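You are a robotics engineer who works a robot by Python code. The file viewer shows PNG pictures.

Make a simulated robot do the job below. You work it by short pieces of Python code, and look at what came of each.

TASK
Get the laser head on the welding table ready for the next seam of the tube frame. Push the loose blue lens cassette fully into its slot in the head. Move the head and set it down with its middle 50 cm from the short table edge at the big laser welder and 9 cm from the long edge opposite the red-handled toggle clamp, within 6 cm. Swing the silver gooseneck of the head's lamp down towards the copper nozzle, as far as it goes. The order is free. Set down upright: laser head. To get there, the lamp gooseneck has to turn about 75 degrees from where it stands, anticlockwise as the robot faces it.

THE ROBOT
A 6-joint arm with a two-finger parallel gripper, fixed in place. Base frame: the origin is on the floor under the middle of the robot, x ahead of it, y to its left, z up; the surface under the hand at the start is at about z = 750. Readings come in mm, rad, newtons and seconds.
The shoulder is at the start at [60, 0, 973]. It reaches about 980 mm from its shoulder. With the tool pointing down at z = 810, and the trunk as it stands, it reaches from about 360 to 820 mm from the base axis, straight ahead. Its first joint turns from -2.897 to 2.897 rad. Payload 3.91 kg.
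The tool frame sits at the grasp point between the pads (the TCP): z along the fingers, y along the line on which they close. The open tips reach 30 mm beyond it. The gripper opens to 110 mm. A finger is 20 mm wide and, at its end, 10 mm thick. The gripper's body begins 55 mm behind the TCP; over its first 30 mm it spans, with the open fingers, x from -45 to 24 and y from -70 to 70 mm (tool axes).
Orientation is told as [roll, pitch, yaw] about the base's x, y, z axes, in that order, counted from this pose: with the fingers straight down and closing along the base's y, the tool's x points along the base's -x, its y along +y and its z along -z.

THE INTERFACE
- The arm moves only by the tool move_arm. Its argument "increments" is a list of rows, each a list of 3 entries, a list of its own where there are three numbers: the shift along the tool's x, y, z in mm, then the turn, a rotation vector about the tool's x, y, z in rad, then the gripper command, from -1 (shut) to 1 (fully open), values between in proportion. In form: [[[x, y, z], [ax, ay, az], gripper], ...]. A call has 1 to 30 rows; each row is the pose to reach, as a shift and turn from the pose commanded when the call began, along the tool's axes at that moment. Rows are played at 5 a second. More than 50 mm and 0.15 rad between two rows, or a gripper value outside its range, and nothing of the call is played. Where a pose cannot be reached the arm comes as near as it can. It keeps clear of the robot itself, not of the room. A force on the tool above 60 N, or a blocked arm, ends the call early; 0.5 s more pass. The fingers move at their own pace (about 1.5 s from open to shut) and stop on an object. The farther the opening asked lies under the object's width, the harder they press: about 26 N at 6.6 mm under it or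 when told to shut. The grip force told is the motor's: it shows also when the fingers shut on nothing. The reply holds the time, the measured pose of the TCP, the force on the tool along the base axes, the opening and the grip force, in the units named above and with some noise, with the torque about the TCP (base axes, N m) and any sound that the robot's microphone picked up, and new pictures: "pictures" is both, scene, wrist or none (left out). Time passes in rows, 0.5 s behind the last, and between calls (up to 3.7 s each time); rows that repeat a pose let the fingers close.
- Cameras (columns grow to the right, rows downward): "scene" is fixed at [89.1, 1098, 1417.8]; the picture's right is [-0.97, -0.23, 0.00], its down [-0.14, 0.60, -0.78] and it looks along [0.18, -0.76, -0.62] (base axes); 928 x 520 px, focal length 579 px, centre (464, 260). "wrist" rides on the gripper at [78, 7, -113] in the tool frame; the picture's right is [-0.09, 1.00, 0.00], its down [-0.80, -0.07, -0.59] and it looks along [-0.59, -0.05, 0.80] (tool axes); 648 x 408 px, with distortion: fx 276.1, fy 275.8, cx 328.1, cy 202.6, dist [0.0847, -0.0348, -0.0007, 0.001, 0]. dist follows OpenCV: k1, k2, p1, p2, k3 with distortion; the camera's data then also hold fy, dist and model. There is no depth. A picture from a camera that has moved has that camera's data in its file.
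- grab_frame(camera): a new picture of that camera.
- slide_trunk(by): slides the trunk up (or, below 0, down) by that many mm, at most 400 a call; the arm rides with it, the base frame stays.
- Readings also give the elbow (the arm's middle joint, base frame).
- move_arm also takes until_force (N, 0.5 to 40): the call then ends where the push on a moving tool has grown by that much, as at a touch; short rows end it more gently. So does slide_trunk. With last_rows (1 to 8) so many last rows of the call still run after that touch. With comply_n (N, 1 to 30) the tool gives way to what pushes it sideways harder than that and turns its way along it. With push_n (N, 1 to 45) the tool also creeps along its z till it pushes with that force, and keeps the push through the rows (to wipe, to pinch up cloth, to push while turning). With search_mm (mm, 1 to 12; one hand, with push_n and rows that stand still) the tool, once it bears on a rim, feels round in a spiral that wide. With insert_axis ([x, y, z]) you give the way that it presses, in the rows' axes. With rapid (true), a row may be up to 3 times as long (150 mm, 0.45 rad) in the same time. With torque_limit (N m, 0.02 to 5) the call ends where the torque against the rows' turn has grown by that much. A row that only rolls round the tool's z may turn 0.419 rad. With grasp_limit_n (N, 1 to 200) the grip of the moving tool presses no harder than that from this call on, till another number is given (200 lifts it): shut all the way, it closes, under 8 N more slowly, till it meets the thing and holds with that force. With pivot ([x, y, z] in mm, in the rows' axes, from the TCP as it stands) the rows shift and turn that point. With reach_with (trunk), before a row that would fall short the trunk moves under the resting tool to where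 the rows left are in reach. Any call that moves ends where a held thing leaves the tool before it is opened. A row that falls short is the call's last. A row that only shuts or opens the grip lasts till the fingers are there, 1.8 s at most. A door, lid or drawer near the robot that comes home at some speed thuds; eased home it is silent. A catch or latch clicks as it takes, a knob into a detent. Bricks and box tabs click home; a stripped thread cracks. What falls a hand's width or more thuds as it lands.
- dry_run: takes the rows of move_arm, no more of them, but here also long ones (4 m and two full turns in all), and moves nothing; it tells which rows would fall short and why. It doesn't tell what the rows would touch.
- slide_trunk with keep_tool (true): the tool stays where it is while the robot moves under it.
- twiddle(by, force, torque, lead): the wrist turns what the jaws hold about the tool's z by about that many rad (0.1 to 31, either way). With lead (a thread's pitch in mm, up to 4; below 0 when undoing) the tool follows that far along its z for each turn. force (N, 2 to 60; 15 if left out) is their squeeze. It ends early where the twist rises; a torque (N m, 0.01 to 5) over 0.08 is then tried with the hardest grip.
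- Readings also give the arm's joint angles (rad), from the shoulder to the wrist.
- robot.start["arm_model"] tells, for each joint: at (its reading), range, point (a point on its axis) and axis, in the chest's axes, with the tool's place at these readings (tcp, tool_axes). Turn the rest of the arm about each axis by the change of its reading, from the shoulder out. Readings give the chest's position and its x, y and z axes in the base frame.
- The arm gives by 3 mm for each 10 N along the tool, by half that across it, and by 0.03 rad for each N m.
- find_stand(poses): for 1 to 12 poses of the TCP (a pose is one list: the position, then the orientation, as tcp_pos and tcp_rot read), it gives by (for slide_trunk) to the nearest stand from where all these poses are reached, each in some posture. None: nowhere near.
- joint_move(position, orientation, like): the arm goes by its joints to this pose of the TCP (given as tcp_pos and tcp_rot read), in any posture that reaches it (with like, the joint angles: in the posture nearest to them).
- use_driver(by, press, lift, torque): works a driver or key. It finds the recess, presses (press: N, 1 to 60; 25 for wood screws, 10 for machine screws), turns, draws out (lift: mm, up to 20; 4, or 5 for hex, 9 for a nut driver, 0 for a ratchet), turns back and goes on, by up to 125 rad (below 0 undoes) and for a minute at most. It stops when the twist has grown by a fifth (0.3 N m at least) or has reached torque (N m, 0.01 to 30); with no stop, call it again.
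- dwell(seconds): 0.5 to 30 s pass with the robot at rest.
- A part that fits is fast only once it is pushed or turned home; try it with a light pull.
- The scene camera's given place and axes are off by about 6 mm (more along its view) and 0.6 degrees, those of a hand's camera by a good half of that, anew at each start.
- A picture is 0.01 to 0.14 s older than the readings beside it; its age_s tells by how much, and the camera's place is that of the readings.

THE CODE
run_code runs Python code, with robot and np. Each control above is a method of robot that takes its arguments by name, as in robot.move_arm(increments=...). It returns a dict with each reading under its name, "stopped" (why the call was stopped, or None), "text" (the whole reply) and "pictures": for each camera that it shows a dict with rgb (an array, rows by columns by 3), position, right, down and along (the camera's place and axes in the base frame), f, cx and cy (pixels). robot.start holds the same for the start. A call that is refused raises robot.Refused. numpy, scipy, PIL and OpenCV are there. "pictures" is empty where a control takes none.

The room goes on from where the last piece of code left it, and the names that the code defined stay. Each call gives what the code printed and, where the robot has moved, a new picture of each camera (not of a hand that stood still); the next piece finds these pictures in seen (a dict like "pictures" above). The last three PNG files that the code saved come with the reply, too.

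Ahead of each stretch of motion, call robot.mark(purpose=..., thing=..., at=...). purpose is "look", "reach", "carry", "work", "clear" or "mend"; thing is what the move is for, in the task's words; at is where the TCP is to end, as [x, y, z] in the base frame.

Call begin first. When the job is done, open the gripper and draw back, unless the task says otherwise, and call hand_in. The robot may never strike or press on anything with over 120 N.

Request:
begin()

```text
The code runs in /workdir/runs/start0.
clock: 0.0
tcp_pos: [405.5, 421.4, 1110.3]
tcp_rot: [0.001, 0.001, 0.0]
contact_force: [0.0, 0.0, -0.2]
moment: [-0.02, 0.0, -0.02]
width: 109.8
finger_force: 0.0
joint angles: [-0.885, 0.354, 0.0, 1.372, 0.0, 1.415, 0.885]
elbow: [169.9, 136.5, 1333.2]
trunk travel left (down, up): [-398.0, 212.0]
chest position: [0.3, 0.4, 972.2]
chest axes: [[1.0, -0.0001, -0.0001], [0.0001, 1.0, -0.0001], [0.0001, 0.0001, 1.0]]
at 0 s; pictures: scene, wrist
```

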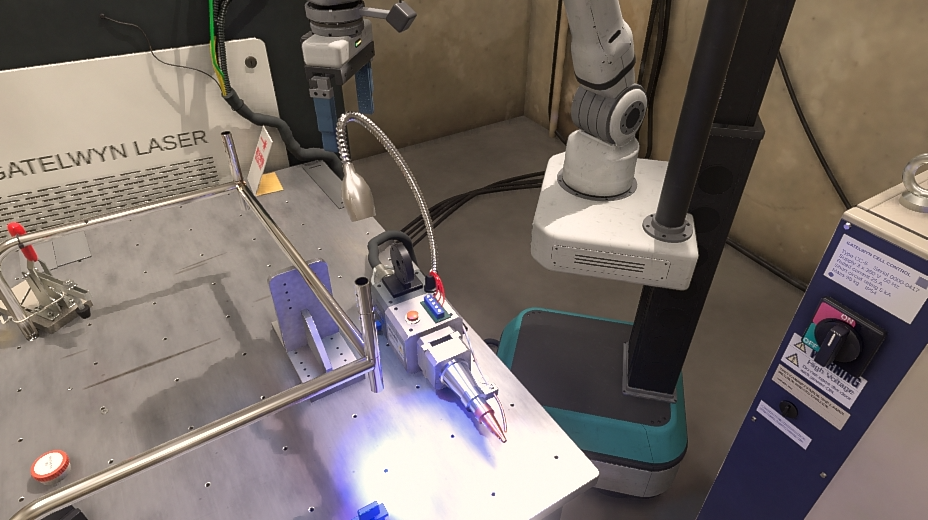

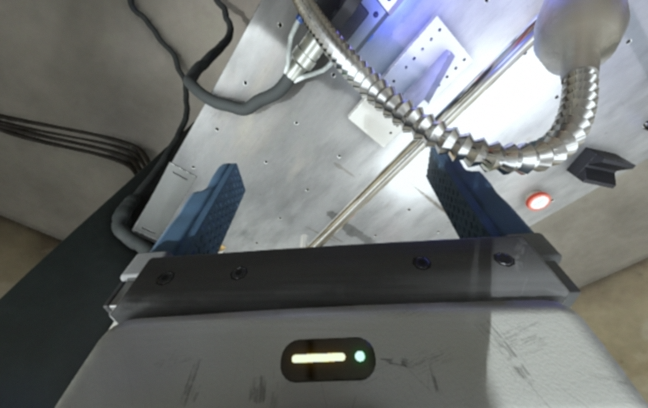

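```python
from PIL import Image
import cv2
s=robot.start
for k,v in s.items():
    if k!='pictures': print(k,v)
for c,p in s['pictures'].items():
    print(c,{k:v for k,v in p.items() if k!='rgb'})
def crop(img,box,sc,name):
    im=Image.fromarray(img).crop(box); im=im.resize((int(im.width*sc),int(im.height*sc)),Image.LANCZOS); im.save(name)
sc=s['pictures']['scene']['rgb']
crop(sc,(300,200,560,520),4,'a.png')
crop(sc,(0,0,928,520),2,'b.png')
crop(s['pictures']['wrist']['rgb'],(0,0,648,408),2.5,'c.png')
```

```text
stopped None
text clock: 0.0
tcp_pos: [405.5, 421.4, 1110.3]
tcp_rot: [0.001, 0.001, 0.0]
contact_force: [0.0, 0.0, -0.2]
moment: [-0.02, 0.0, -0.02]
width: 109.8
finger_force: 0.0
joint angles: [-0.885, 0.354, 0.0, 1.372, 0.0, 1.415, 0.885]
elbow: [169.9, 136.5, 1333.2]
trunk travel left (down, up): [-398.0, 212.0]
chest position: [0.3, 0.4, 972.2]
chest axes: [[1.0, -0.0001, -0.0001], [0.0001, 1.0, -0.0001], [0.0001, 0.0001, 1.0]]
clock 0.0
tcp_pos [405.5, 421.4, 1110.3]
tcp_rot [0.001, 0.001, 0.0]
contact_force [0.0, 0.0, -0.2]
moment [-0.02, 0.0, -0.02]
width 109.8
finger_force 0.0
joint angles [-0.885, 0.354, 0.0, 1.372, 0.0, 1.415, 0.885]
elbow [169.9, 136.5, 1333.2]
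trunk travel left (down, up) [-398.0, 212.0]
chest position [0.3, 0.4, 972.2]
chest axes [[1.0, -0.0001, -0.0001], [0.0001, 1.0, -0.0001], [0.0001, 0.0001, 1.0]]
arm_model {'at': [-0.88453, 0.35413, 0.0, 1.37253, 0.0, 1.41494, 0.88471], 'range': [[-2.86234, 2.86234], [-1.46608, 2.05949], [0.0, 0.0], [0.03491, 2.56563], [-2.86234, 2.86234], [-2.00713, 2.00713], [-3.00197, 3.00197]], 'point': [[59.9, -0.1, -159.8], [59.9, -0.1, 0.2], [86.3, 32.1, 112.7], [170.2, 134.7, 362.2], [248.1, 229.7, 381.2], [405.6, 422.0, 342.2], [405.6, 422.0, 272.2]], 'axis': [[0.0001, 0.0001, -1.0], [-0.7737, 0.6336, 0.0], [0.0, 0.0, 0.0], [-0.7737, 0.6336, 0.0], [0.6259, 0.7643, -0.1552], [-0.7737, 0.6336, -0.0001], [0.0001, 0.0, -1.0]], 'slides': [False, False, False, False, False, False, False], 'tcp': [405.6, 422.0, 137.2], 'tool_axes': [[-1.0, 0.0001, -0.0001], [0.0001, 1.0, 0.0], [0.0001, 0.0, -1.0]]}
scene {'position': array([  89.1, 1098. , 1417.8]), 'right': array([-0.973 , -0.2307,  0.    ]), 'down': array([-0.143 ,  0.6033, -0.7846]), 'along': array([ 0.181 , -0.7634, -0.6201]), 'f': 579.4, 'cx': 464.0, 'cy': 260.0, 'age_s': 0.035}
wrist {'position': array([ 327.2,  428.8, 1222.5]), 'right': array([0.0882, 0.9961, 0.0012]), 'down': array([ 0.8004, -0.0716,  0.5952]), 'along': array([ 0.5929, -0.0515, -0.8036]), 'f': 276.1, 'cx': 328.1, 'cy': 202.6, 'fy': 275.8, 'dist': array([ 0.0847, -0.0348, -0.0007,  0.001 ,  0.    ]), 'model': 'radial', 'age_s': 0.028}
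at 0 s; pictures: a.png, b.png, c.png
```

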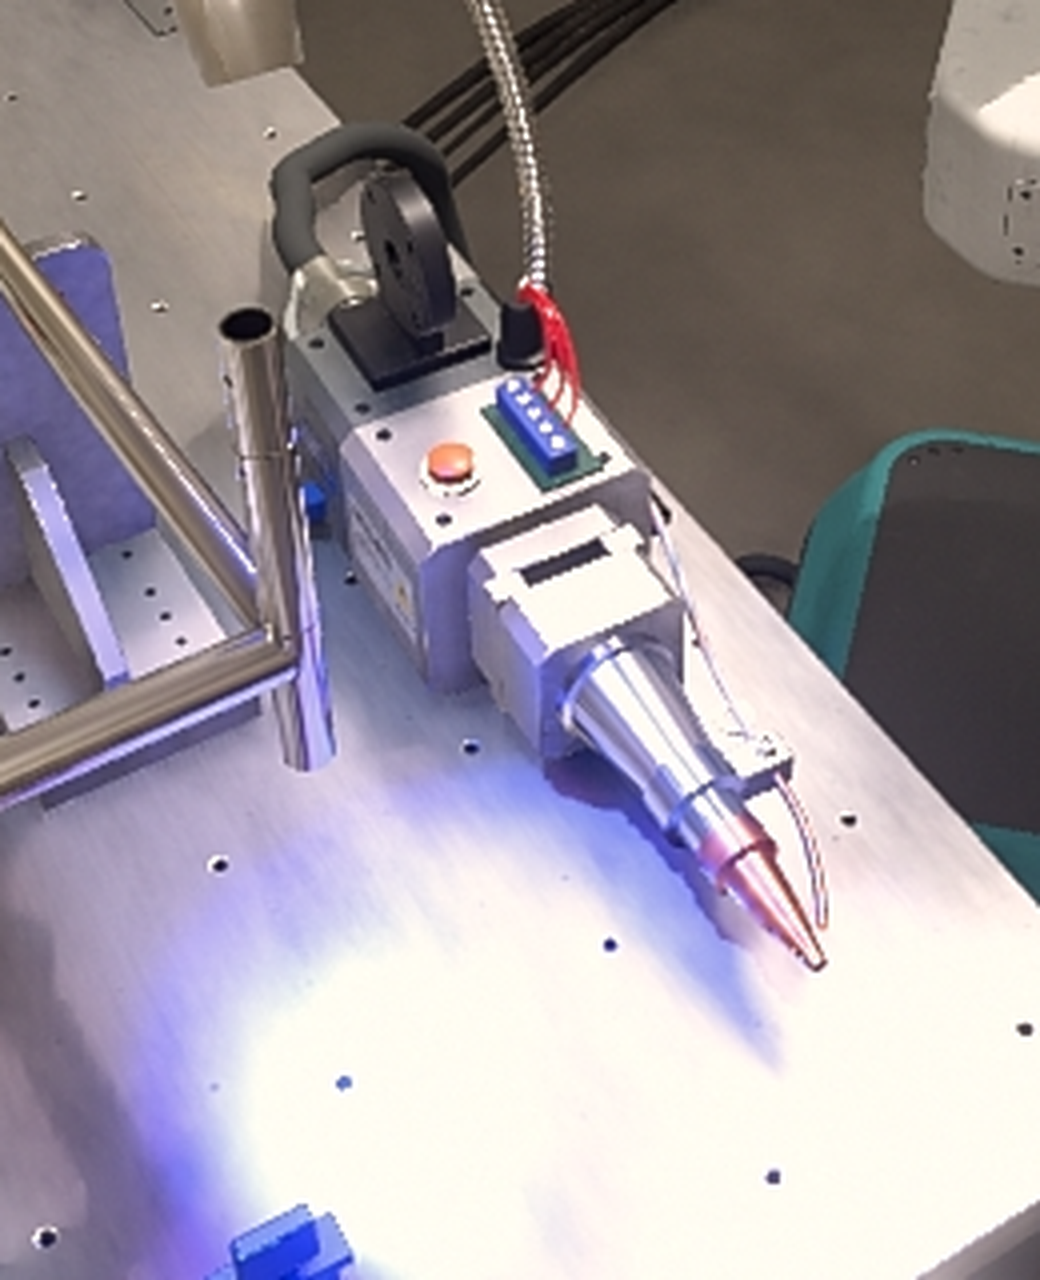

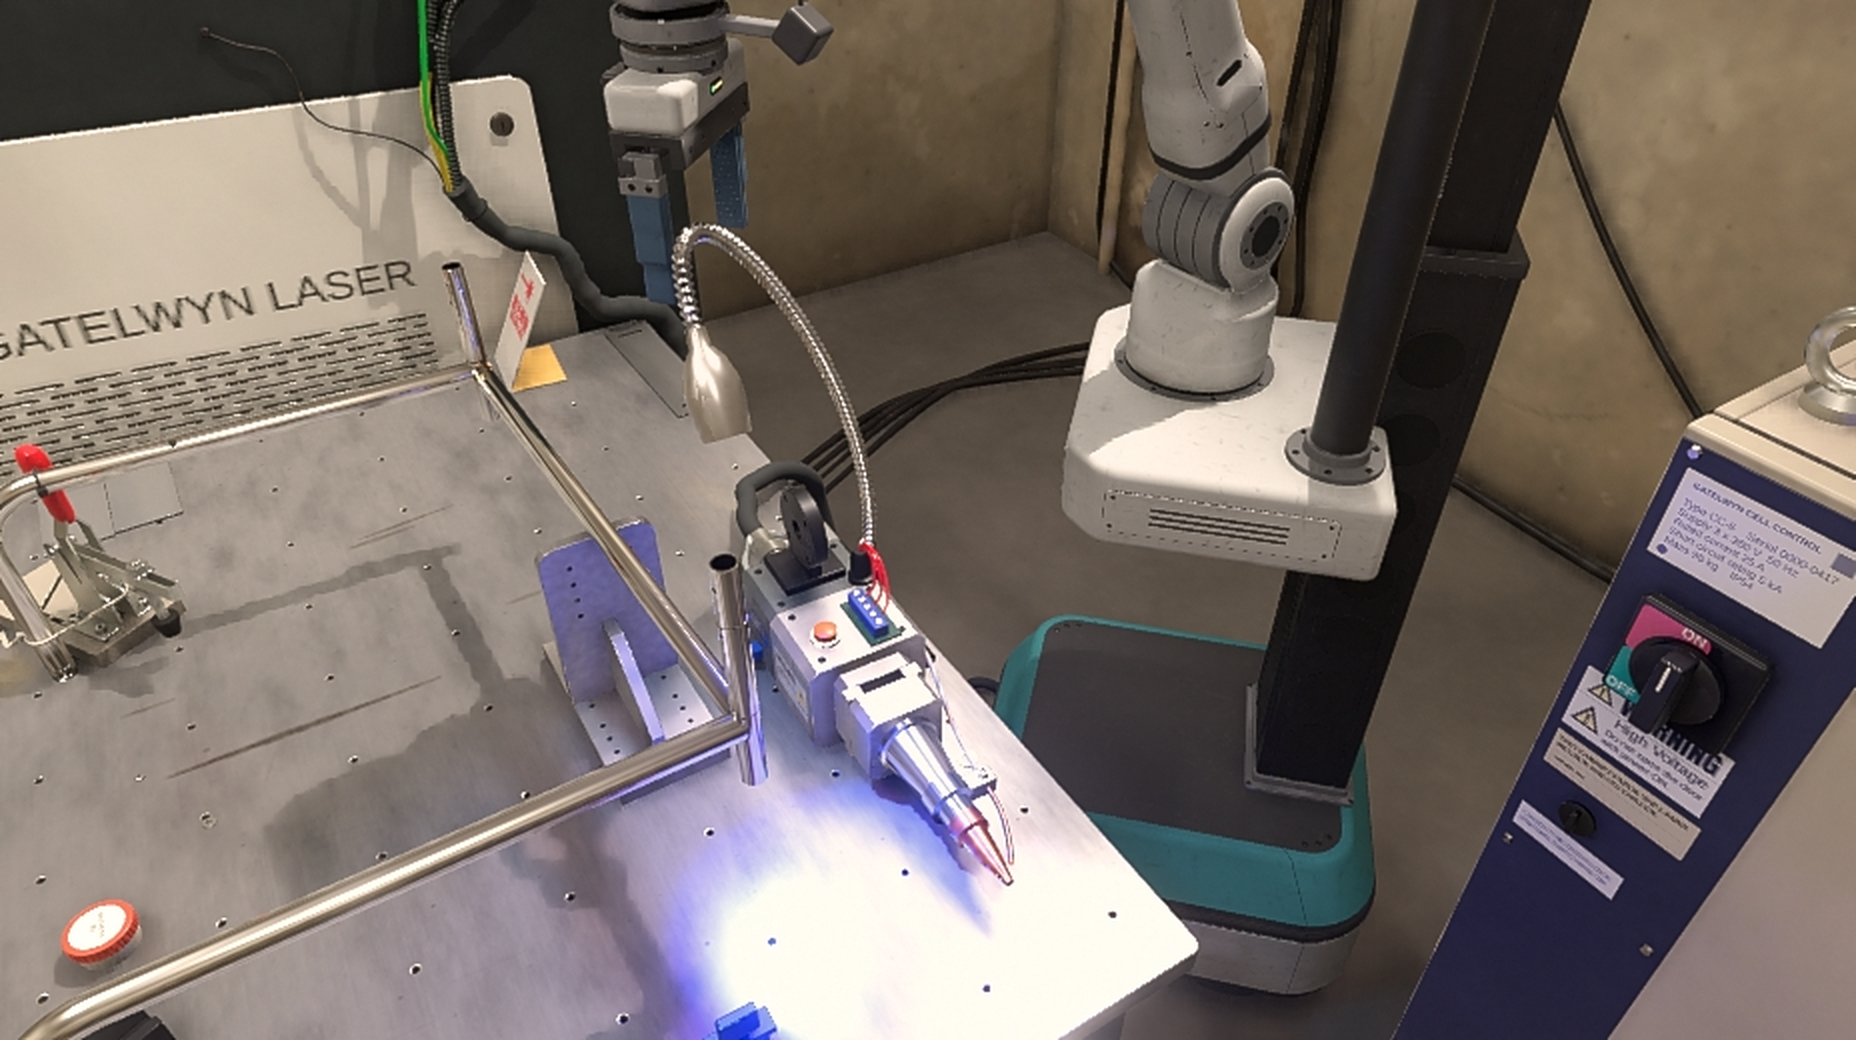

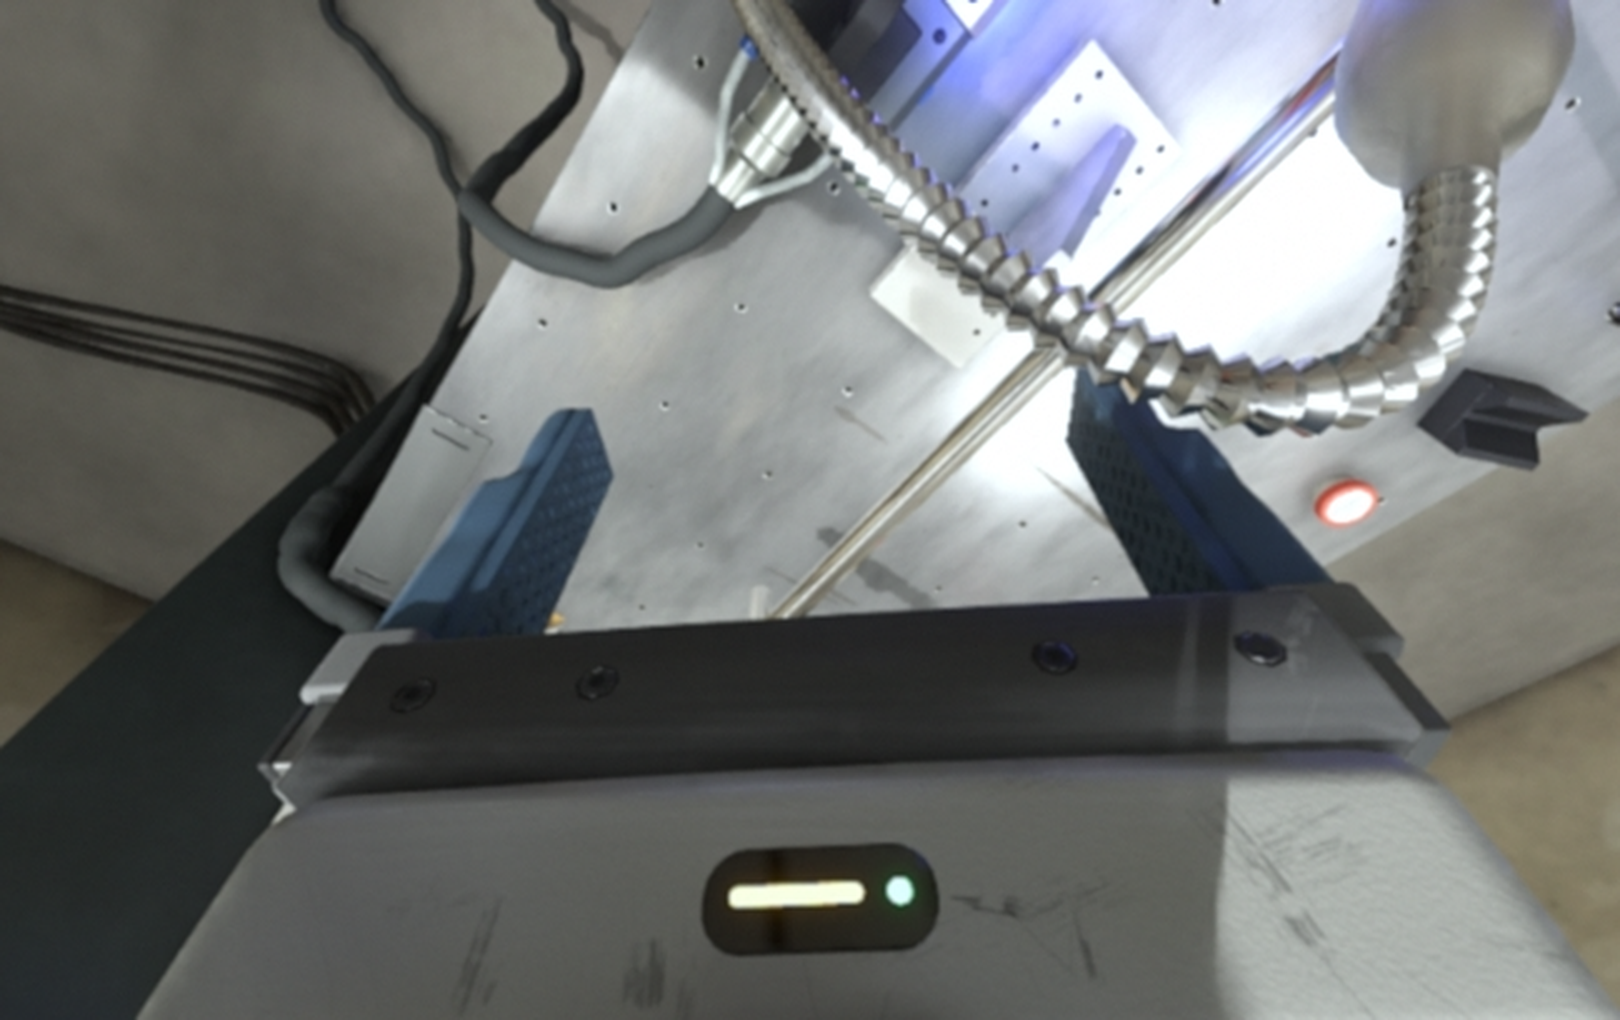

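```python
from scipy.spatial.transform import Rotation as Rot
np.set_printoptions(precision=3,suppress=True,linewidth=160)
S0=s['pictures']['scene']; W0=s['pictures']['wrist']
def ray(P,u,v):
    if 'dist' in P and P['dist'] is not None:
        K=np.array([[P['f'],0,P['cx']],[0,P['fy'],P['cy']],[0,0,1]])
        x,y=cv2.undistortPointsIter(np.array([[[u,v]]],float),K,np.array(P['dist']),None,None,(3,100,1e-9))[0,0]
    else:
        x=(u-P['cx'])/P['f']; y=(v-P['cy'])/P['f']
    d=np.array(P['right'])*x+np.array(P['down'])*y+np.array(P['along'])
    return np.array(P['position'],float),d/np.linalg.norm(d)
def onz(P,u,v,z=750):
    o,d=ray(P,u,v); return o+d*(z-o[2])/d[2]
def proj(P,X):
    X=np.atleast_2d(np.array(X,float))-np.array(P['position'])
    x=X@P['right']/(X@P['along']); y=X@P['down']/(X@P['along'])
    if 'dist' in P and P['dist'] is not None:
        k1,k2,p1,p2,k3=P['dist']; r2=x*x+y*y; g=1+k1*r2+k2*r2*r2+k3*r2**3
        x,y=x*g+2*p1*x*y+p2*(r2+2*x*x), y*g+p1*(r2+2*y*y)+2*p2*x*y
        return np.c_[x*P['f']+P['cx'],y*P['fy']+P['cy']]
    return np.c_[x*P['f']+P['cx'],y*P['f']+P['cy']]
def tri(*obs):
    A=np.zeros((3,3));b=np.zeros(3);rs=[]
    for P,u,v in obs:
        o,d=ray(P,u,v); M=np.eye(3)-np.outer(d,d); A+=M; b+=M@o; rs.append((o,M))
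    X=np.linalg.solve(A,b)
    return X,np.array([np.linalg.norm(M@(X-o)) for o,M in rs])
print('edge scene')
for uv in [(599,471),(560,428),(480,338),(375,218),(345,183),(322,160),(290,166),(530,518),(200,192),(100,215)]:
    print(uv,onz(S0,*uv))
print('edge wrist')
for uv in [(262,0),(215,88),(172,160),(132,230),(520,230),(600,185)]:
    print(uv,onz(W0,*uv))
print('cassette',onz(S0,372,515,760))
print('red cap',tri((S0,50,465),(W0,538.5,201)))
print('holes')
for uv in [(556,457),(493,494),(512,405),(452.5,436),(386,471),(311,509),(417.5,387),(354.5,416),(285,448),(208,484),(367.5,233),(320,249),(340,276.5)]:
    print(uv,onz(S0,*uv))
for uv in [(280,25),(245.5,82.5),(217,129),(193,166.5),(333.5,75),(296.5,123),(266,162),(339,156.5),(307,190)]:
    print('w',uv,onz(W0,*uv))
crop(sc,(180,80,460,300),5,'a.png')
crop(sc,(350,215,470,335),10,'b.png')
crop(sc,(400,310,520,450),9,'c.png')
```

```text
edge scene
(599, 471) [ 17.01  657.545 750.   ]
(560, 428) [ 72.02  604.245 750.   ]
(480, 338) [213.214 464.404 750.   ]
(375, 218) [493.207 183.023 750.   ]
(345, 183) [606.743  67.237 750.   ]
(322, 160) [701.045 -19.379 750.   ]
(290, 166) [761.769  24.775 750.   ]
(530, 518) [ 93.569 739.095 750.   ]
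(200, 192) [899.95  175.899 750.   ]
(100, 215) [1048.565  303.415  750.   ]
edge wrist
(262, 0) [329.398 339.597 750.   ]
(215, 88) [432.426 238.369 750.   ]
(172, 160) [551.026 116.202 750.   ]
(132, 230) [712.769 -42.417 750.   ]
(520, 230) [789.614 816.399 750.   ]
(600, 185) [680.816 928.496 750.   ]
cassette [274.815 783.719 760.   ]
red cap (array([696.811, 815.854, 761.712]), array([3.162, 3.162]))
holes
(556, 457) [ 72.445 650.045 750.   ]
(493, 494) [142.231 719.336 750.   ]
(512, 405) [141.943 581.453 750.   ]
(452.5, 436) [211.137 650.254 750.   ]
(386, 471) [280.713 720.069 750.   ]
(311, 509) [351.733 788.819 750.   ]
(417.5, 387) [281.111 581.479 750.   ]
(354.5, 416) [351.275 650.283 750.   ]
(285, 448) [421.365 719.031 750.   ]
(208, 484) [490.91  788.317 750.   ]
(367.5, 233) [489.318 236.164 750.   ]
(320, 249) [558.65  306.271 750.   ]
(340, 276.5) [489.466 373.65  750.   ]
w (280, 25) [358.441 358.213 750.   ]
w (245.5, 82.5) [427.93  288.863 750.   ]
w (217, 129) [498.48  218.626 750.   ]
w (193, 166.5) [567.429 149.084 750.   ]
w (333.5, 75) [428.567 428.813 750.   ]
w (296.5, 123) [498.776 358.853 750.   ]
w (266, 162) [569.049 288.859 750.   ]
w (339, 156.5) [569.517 428.601 750.   ]
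w (307, 190) [639.762 358.102 750.   ]
at 0 s; pictures: a.png, b.png, c.png
```

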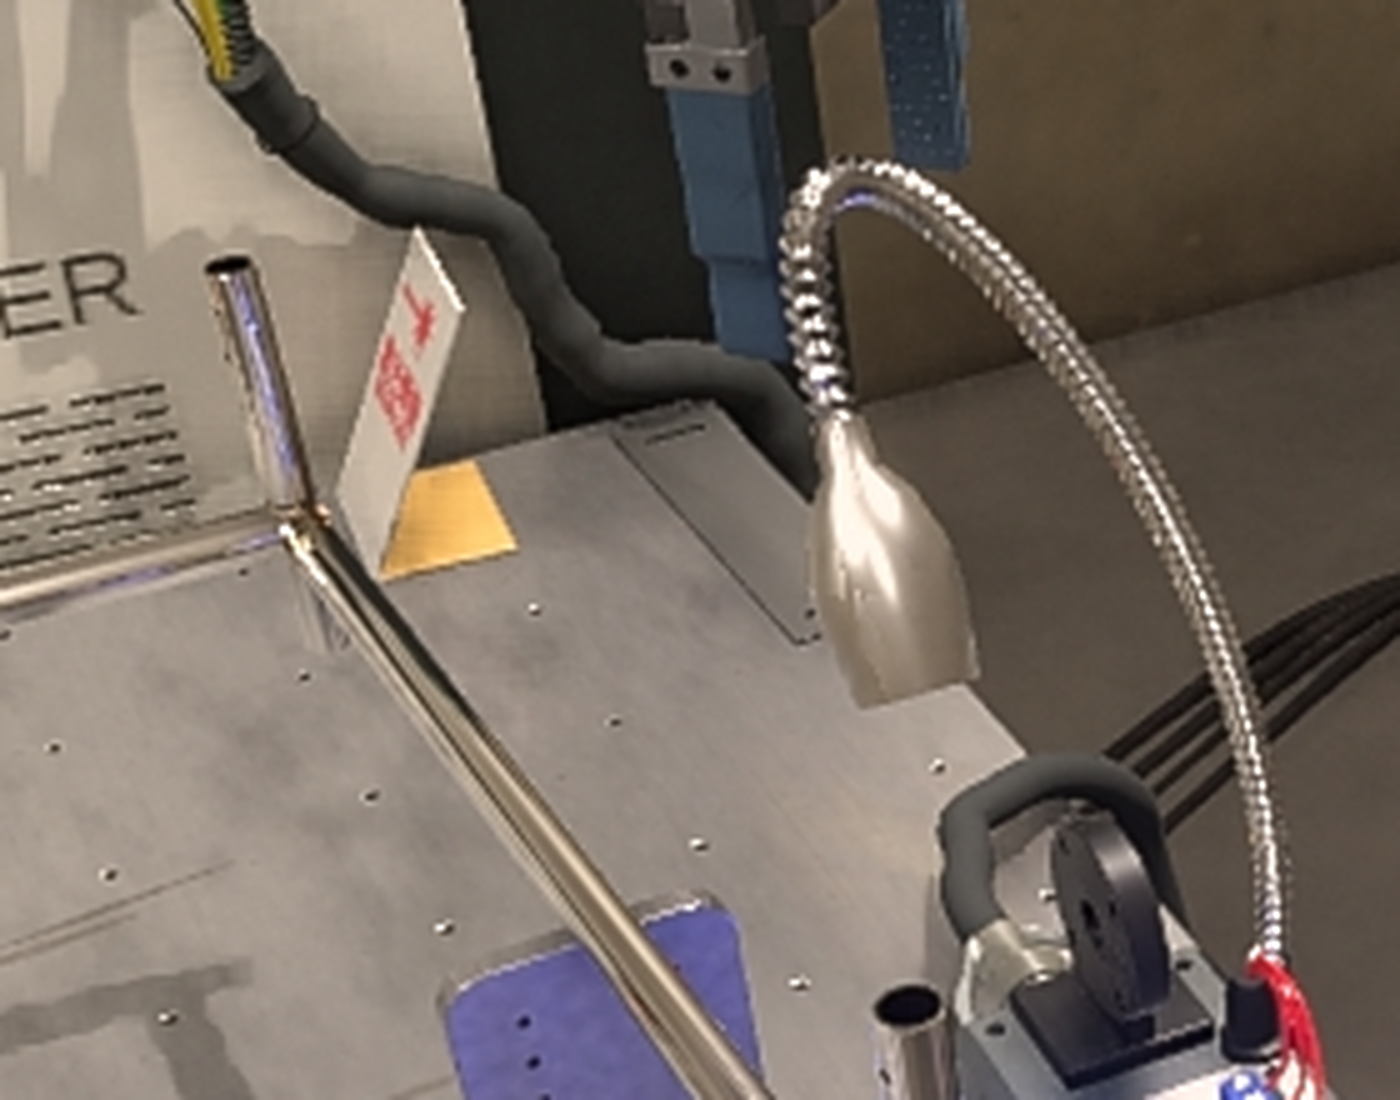

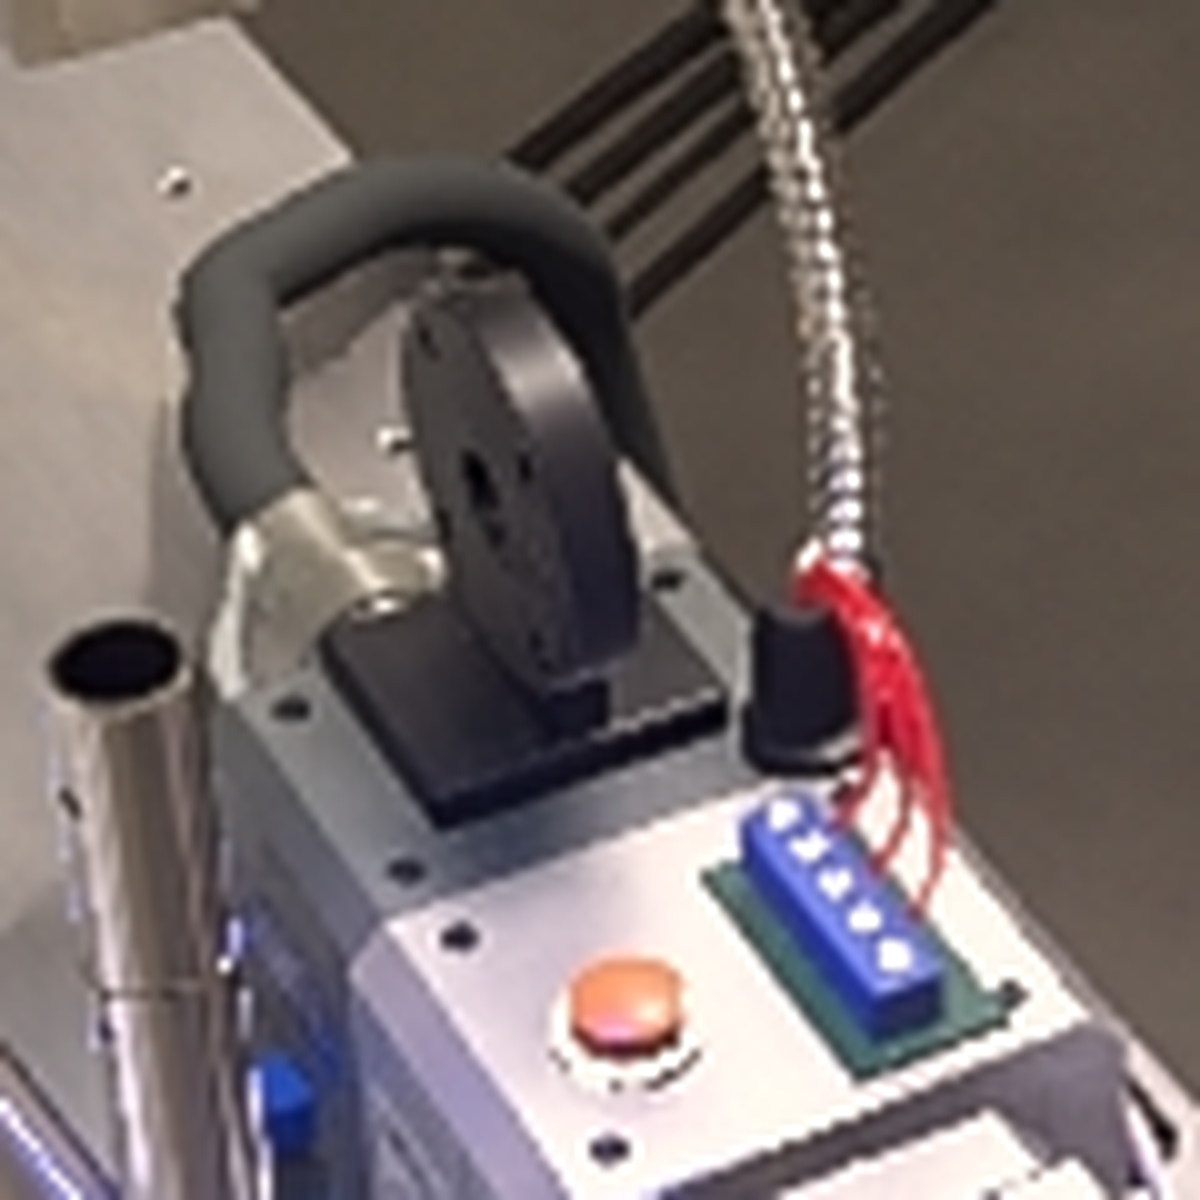

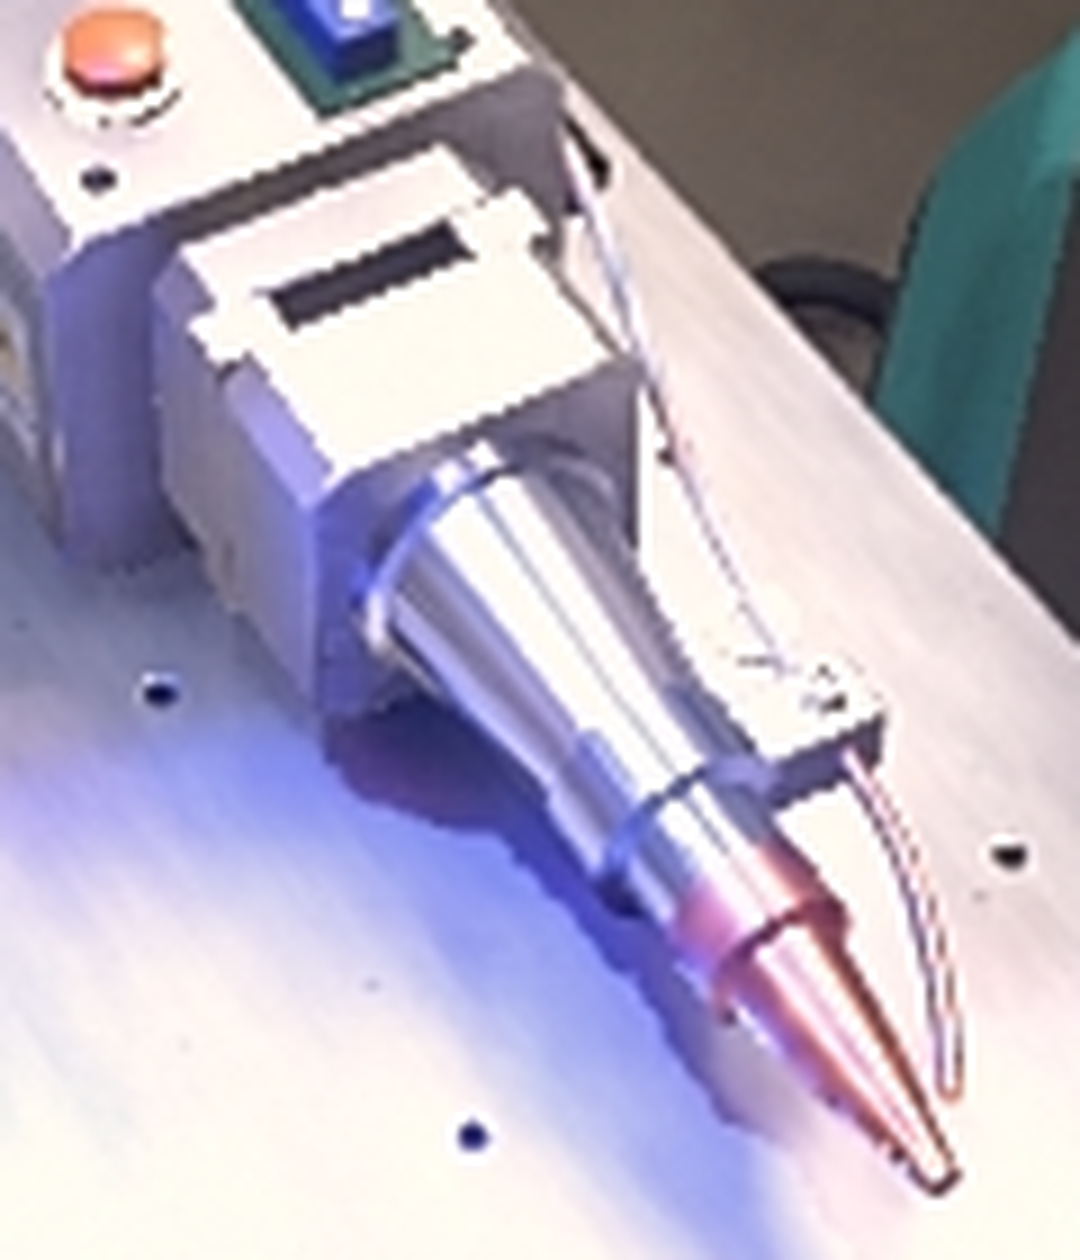

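```python
def avg(cam,n=6):
    fr=[]
    for i in range(n):
        r=robot.grab_frame(camera=cam); P=r['pictures'][cam]; fr.append(P['rgb'].astype(float))
    P=dict(P); P['rgb']=np.clip(np.mean(fr,0)+.5,0,255).astype(np.uint8); return P,r
S0a,r=avg('scene'); print(r['text'])
W0a,r=avg('wrist'); print(r['text'])
print({k:v for k,v in W0a.items() if k!='rgb'})
print('lamp neck',tri((S0,347,164),(W0,581,69)))
gs=[(434,270),(432,245),(428,222),(420,195),(410,172),(398,153),(385,136),(372,123),(360,116),(350,115),(343,120),(341,132),(343,148),(346,162)]
gw=[(303,0),(320,28),(340,55),(365,82),(392,104),(422,124),(455,143),(490,157),(520,160),(550,152),(572,132),(580,105),(581,70)]
from scipy.interpolate import splprep,splev
def dense(p,n=300):
    t,_=splprep(np.array(p,float).T,s=0); return np.array(splev(np.linspace(0,1,n),t)).T
gsd=dense(gs)
for w in gw:
    e=np.array([tri((S0,*q),(W0,*w))[1][0] for q in gsd])
    idx=[i for i in range(len(e)) if (i==0 or e[i]<e[i-1]) and (i==len(e)-1 or e[i]<e[i+1]) and e[i]<8]
    print(w,[(gsd[i].round(0),tri((S0,*gsd[i]),(W0,*w))[0].round(0),e[i].round(1)) for i in idx])
crop(S0a['rgb'],(0,150,330,520),4,'a.png')
crop(S0a['rgb'],(335,480,415,520),14,'b.png')
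crop(W0a['rgb'],(230,0,490,150),6,'c.png')
```

```text
taken
taken
{'position': array([ 327.2,  428.8, 1222.5]), 'right': array([0.088, 0.996, 0.001]), 'down': array([ 0.8  , -0.072,  0.595]), 'along': array([ 0.593, -0.051, -0.804]), 'f': 276.1, 'cx': 328.1, 'cy': 202.6, 'fy': 275.8, 'dist': array([ 0.085, -0.035, -0.001,  0.001,  0.   ]), 'model': 'radial', 'age_s': 0.028}
lamp neck (array([ 365.162,  538.501, 1082.439]), array([1.266, 1.266]))
(303, 0) [(array([410., 172.]), array([ 330.,  413., 1006.]), np.float64(0.1))]
(320, 28) [(array([398., 153.]), array([ 342.,  423., 1041.]), np.float64(0.1))]
(340, 55) [(array([387., 138.]), array([ 352.,  433., 1065.]), np.float64(0.1))]
(365, 82) [(array([377., 127.]), array([ 361.,  443., 1085.]), np.float64(0.1))]
(392, 104) [(array([368., 120.]), array([ 368.,  453., 1099.]), np.float64(0.1)), (array([346., 162.]), array([ 393.,  467., 1041.]), np.float64(6.6))]
(422, 124) [(array([360., 116.]), array([ 374.,  464., 1109.]), np.float64(0.1)), (array([345., 156.]), array([ 394.,  480., 1059.]), np.float64(0.1))]
(455, 143) [(array([350., 115.]), array([ 381.,  477., 1115.]), np.float64(0.1)), (array([341., 134.]), array([ 392.,  486., 1093.]), np.float64(0.0))]
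(490, 157) [(array([342., 121.]), array([ 387.,  491., 1114.]), np.float64(2.1))]
(520, 160) [(array([343., 120.]), array([ 384.,  499., 1120.]), np.float64(3.9))]
(550, 152) [(array([343., 120.]), array([ 380.,  506., 1123.]), np.float64(3.5))]
(572, 132) [(array([342., 121.]), array([ 375.,  512., 1124.]), np.float64(0.7))]
(580, 105) [(array([352., 115.]), array([ 364.,  506., 1130.]), np.float64(0.0)), (array([342., 139.]), array([ 373.,  525., 1107.]), np.float64(0.1))]
(581, 70) [(array([361., 116.]), array([ 354.,  504., 1128.]), np.float64(0.2)), (array([346., 160.]), array([ 366.,  537., 1086.]), np.float64(0.0))]
at 0 s; pictures: a.png, b.png, c.png
```

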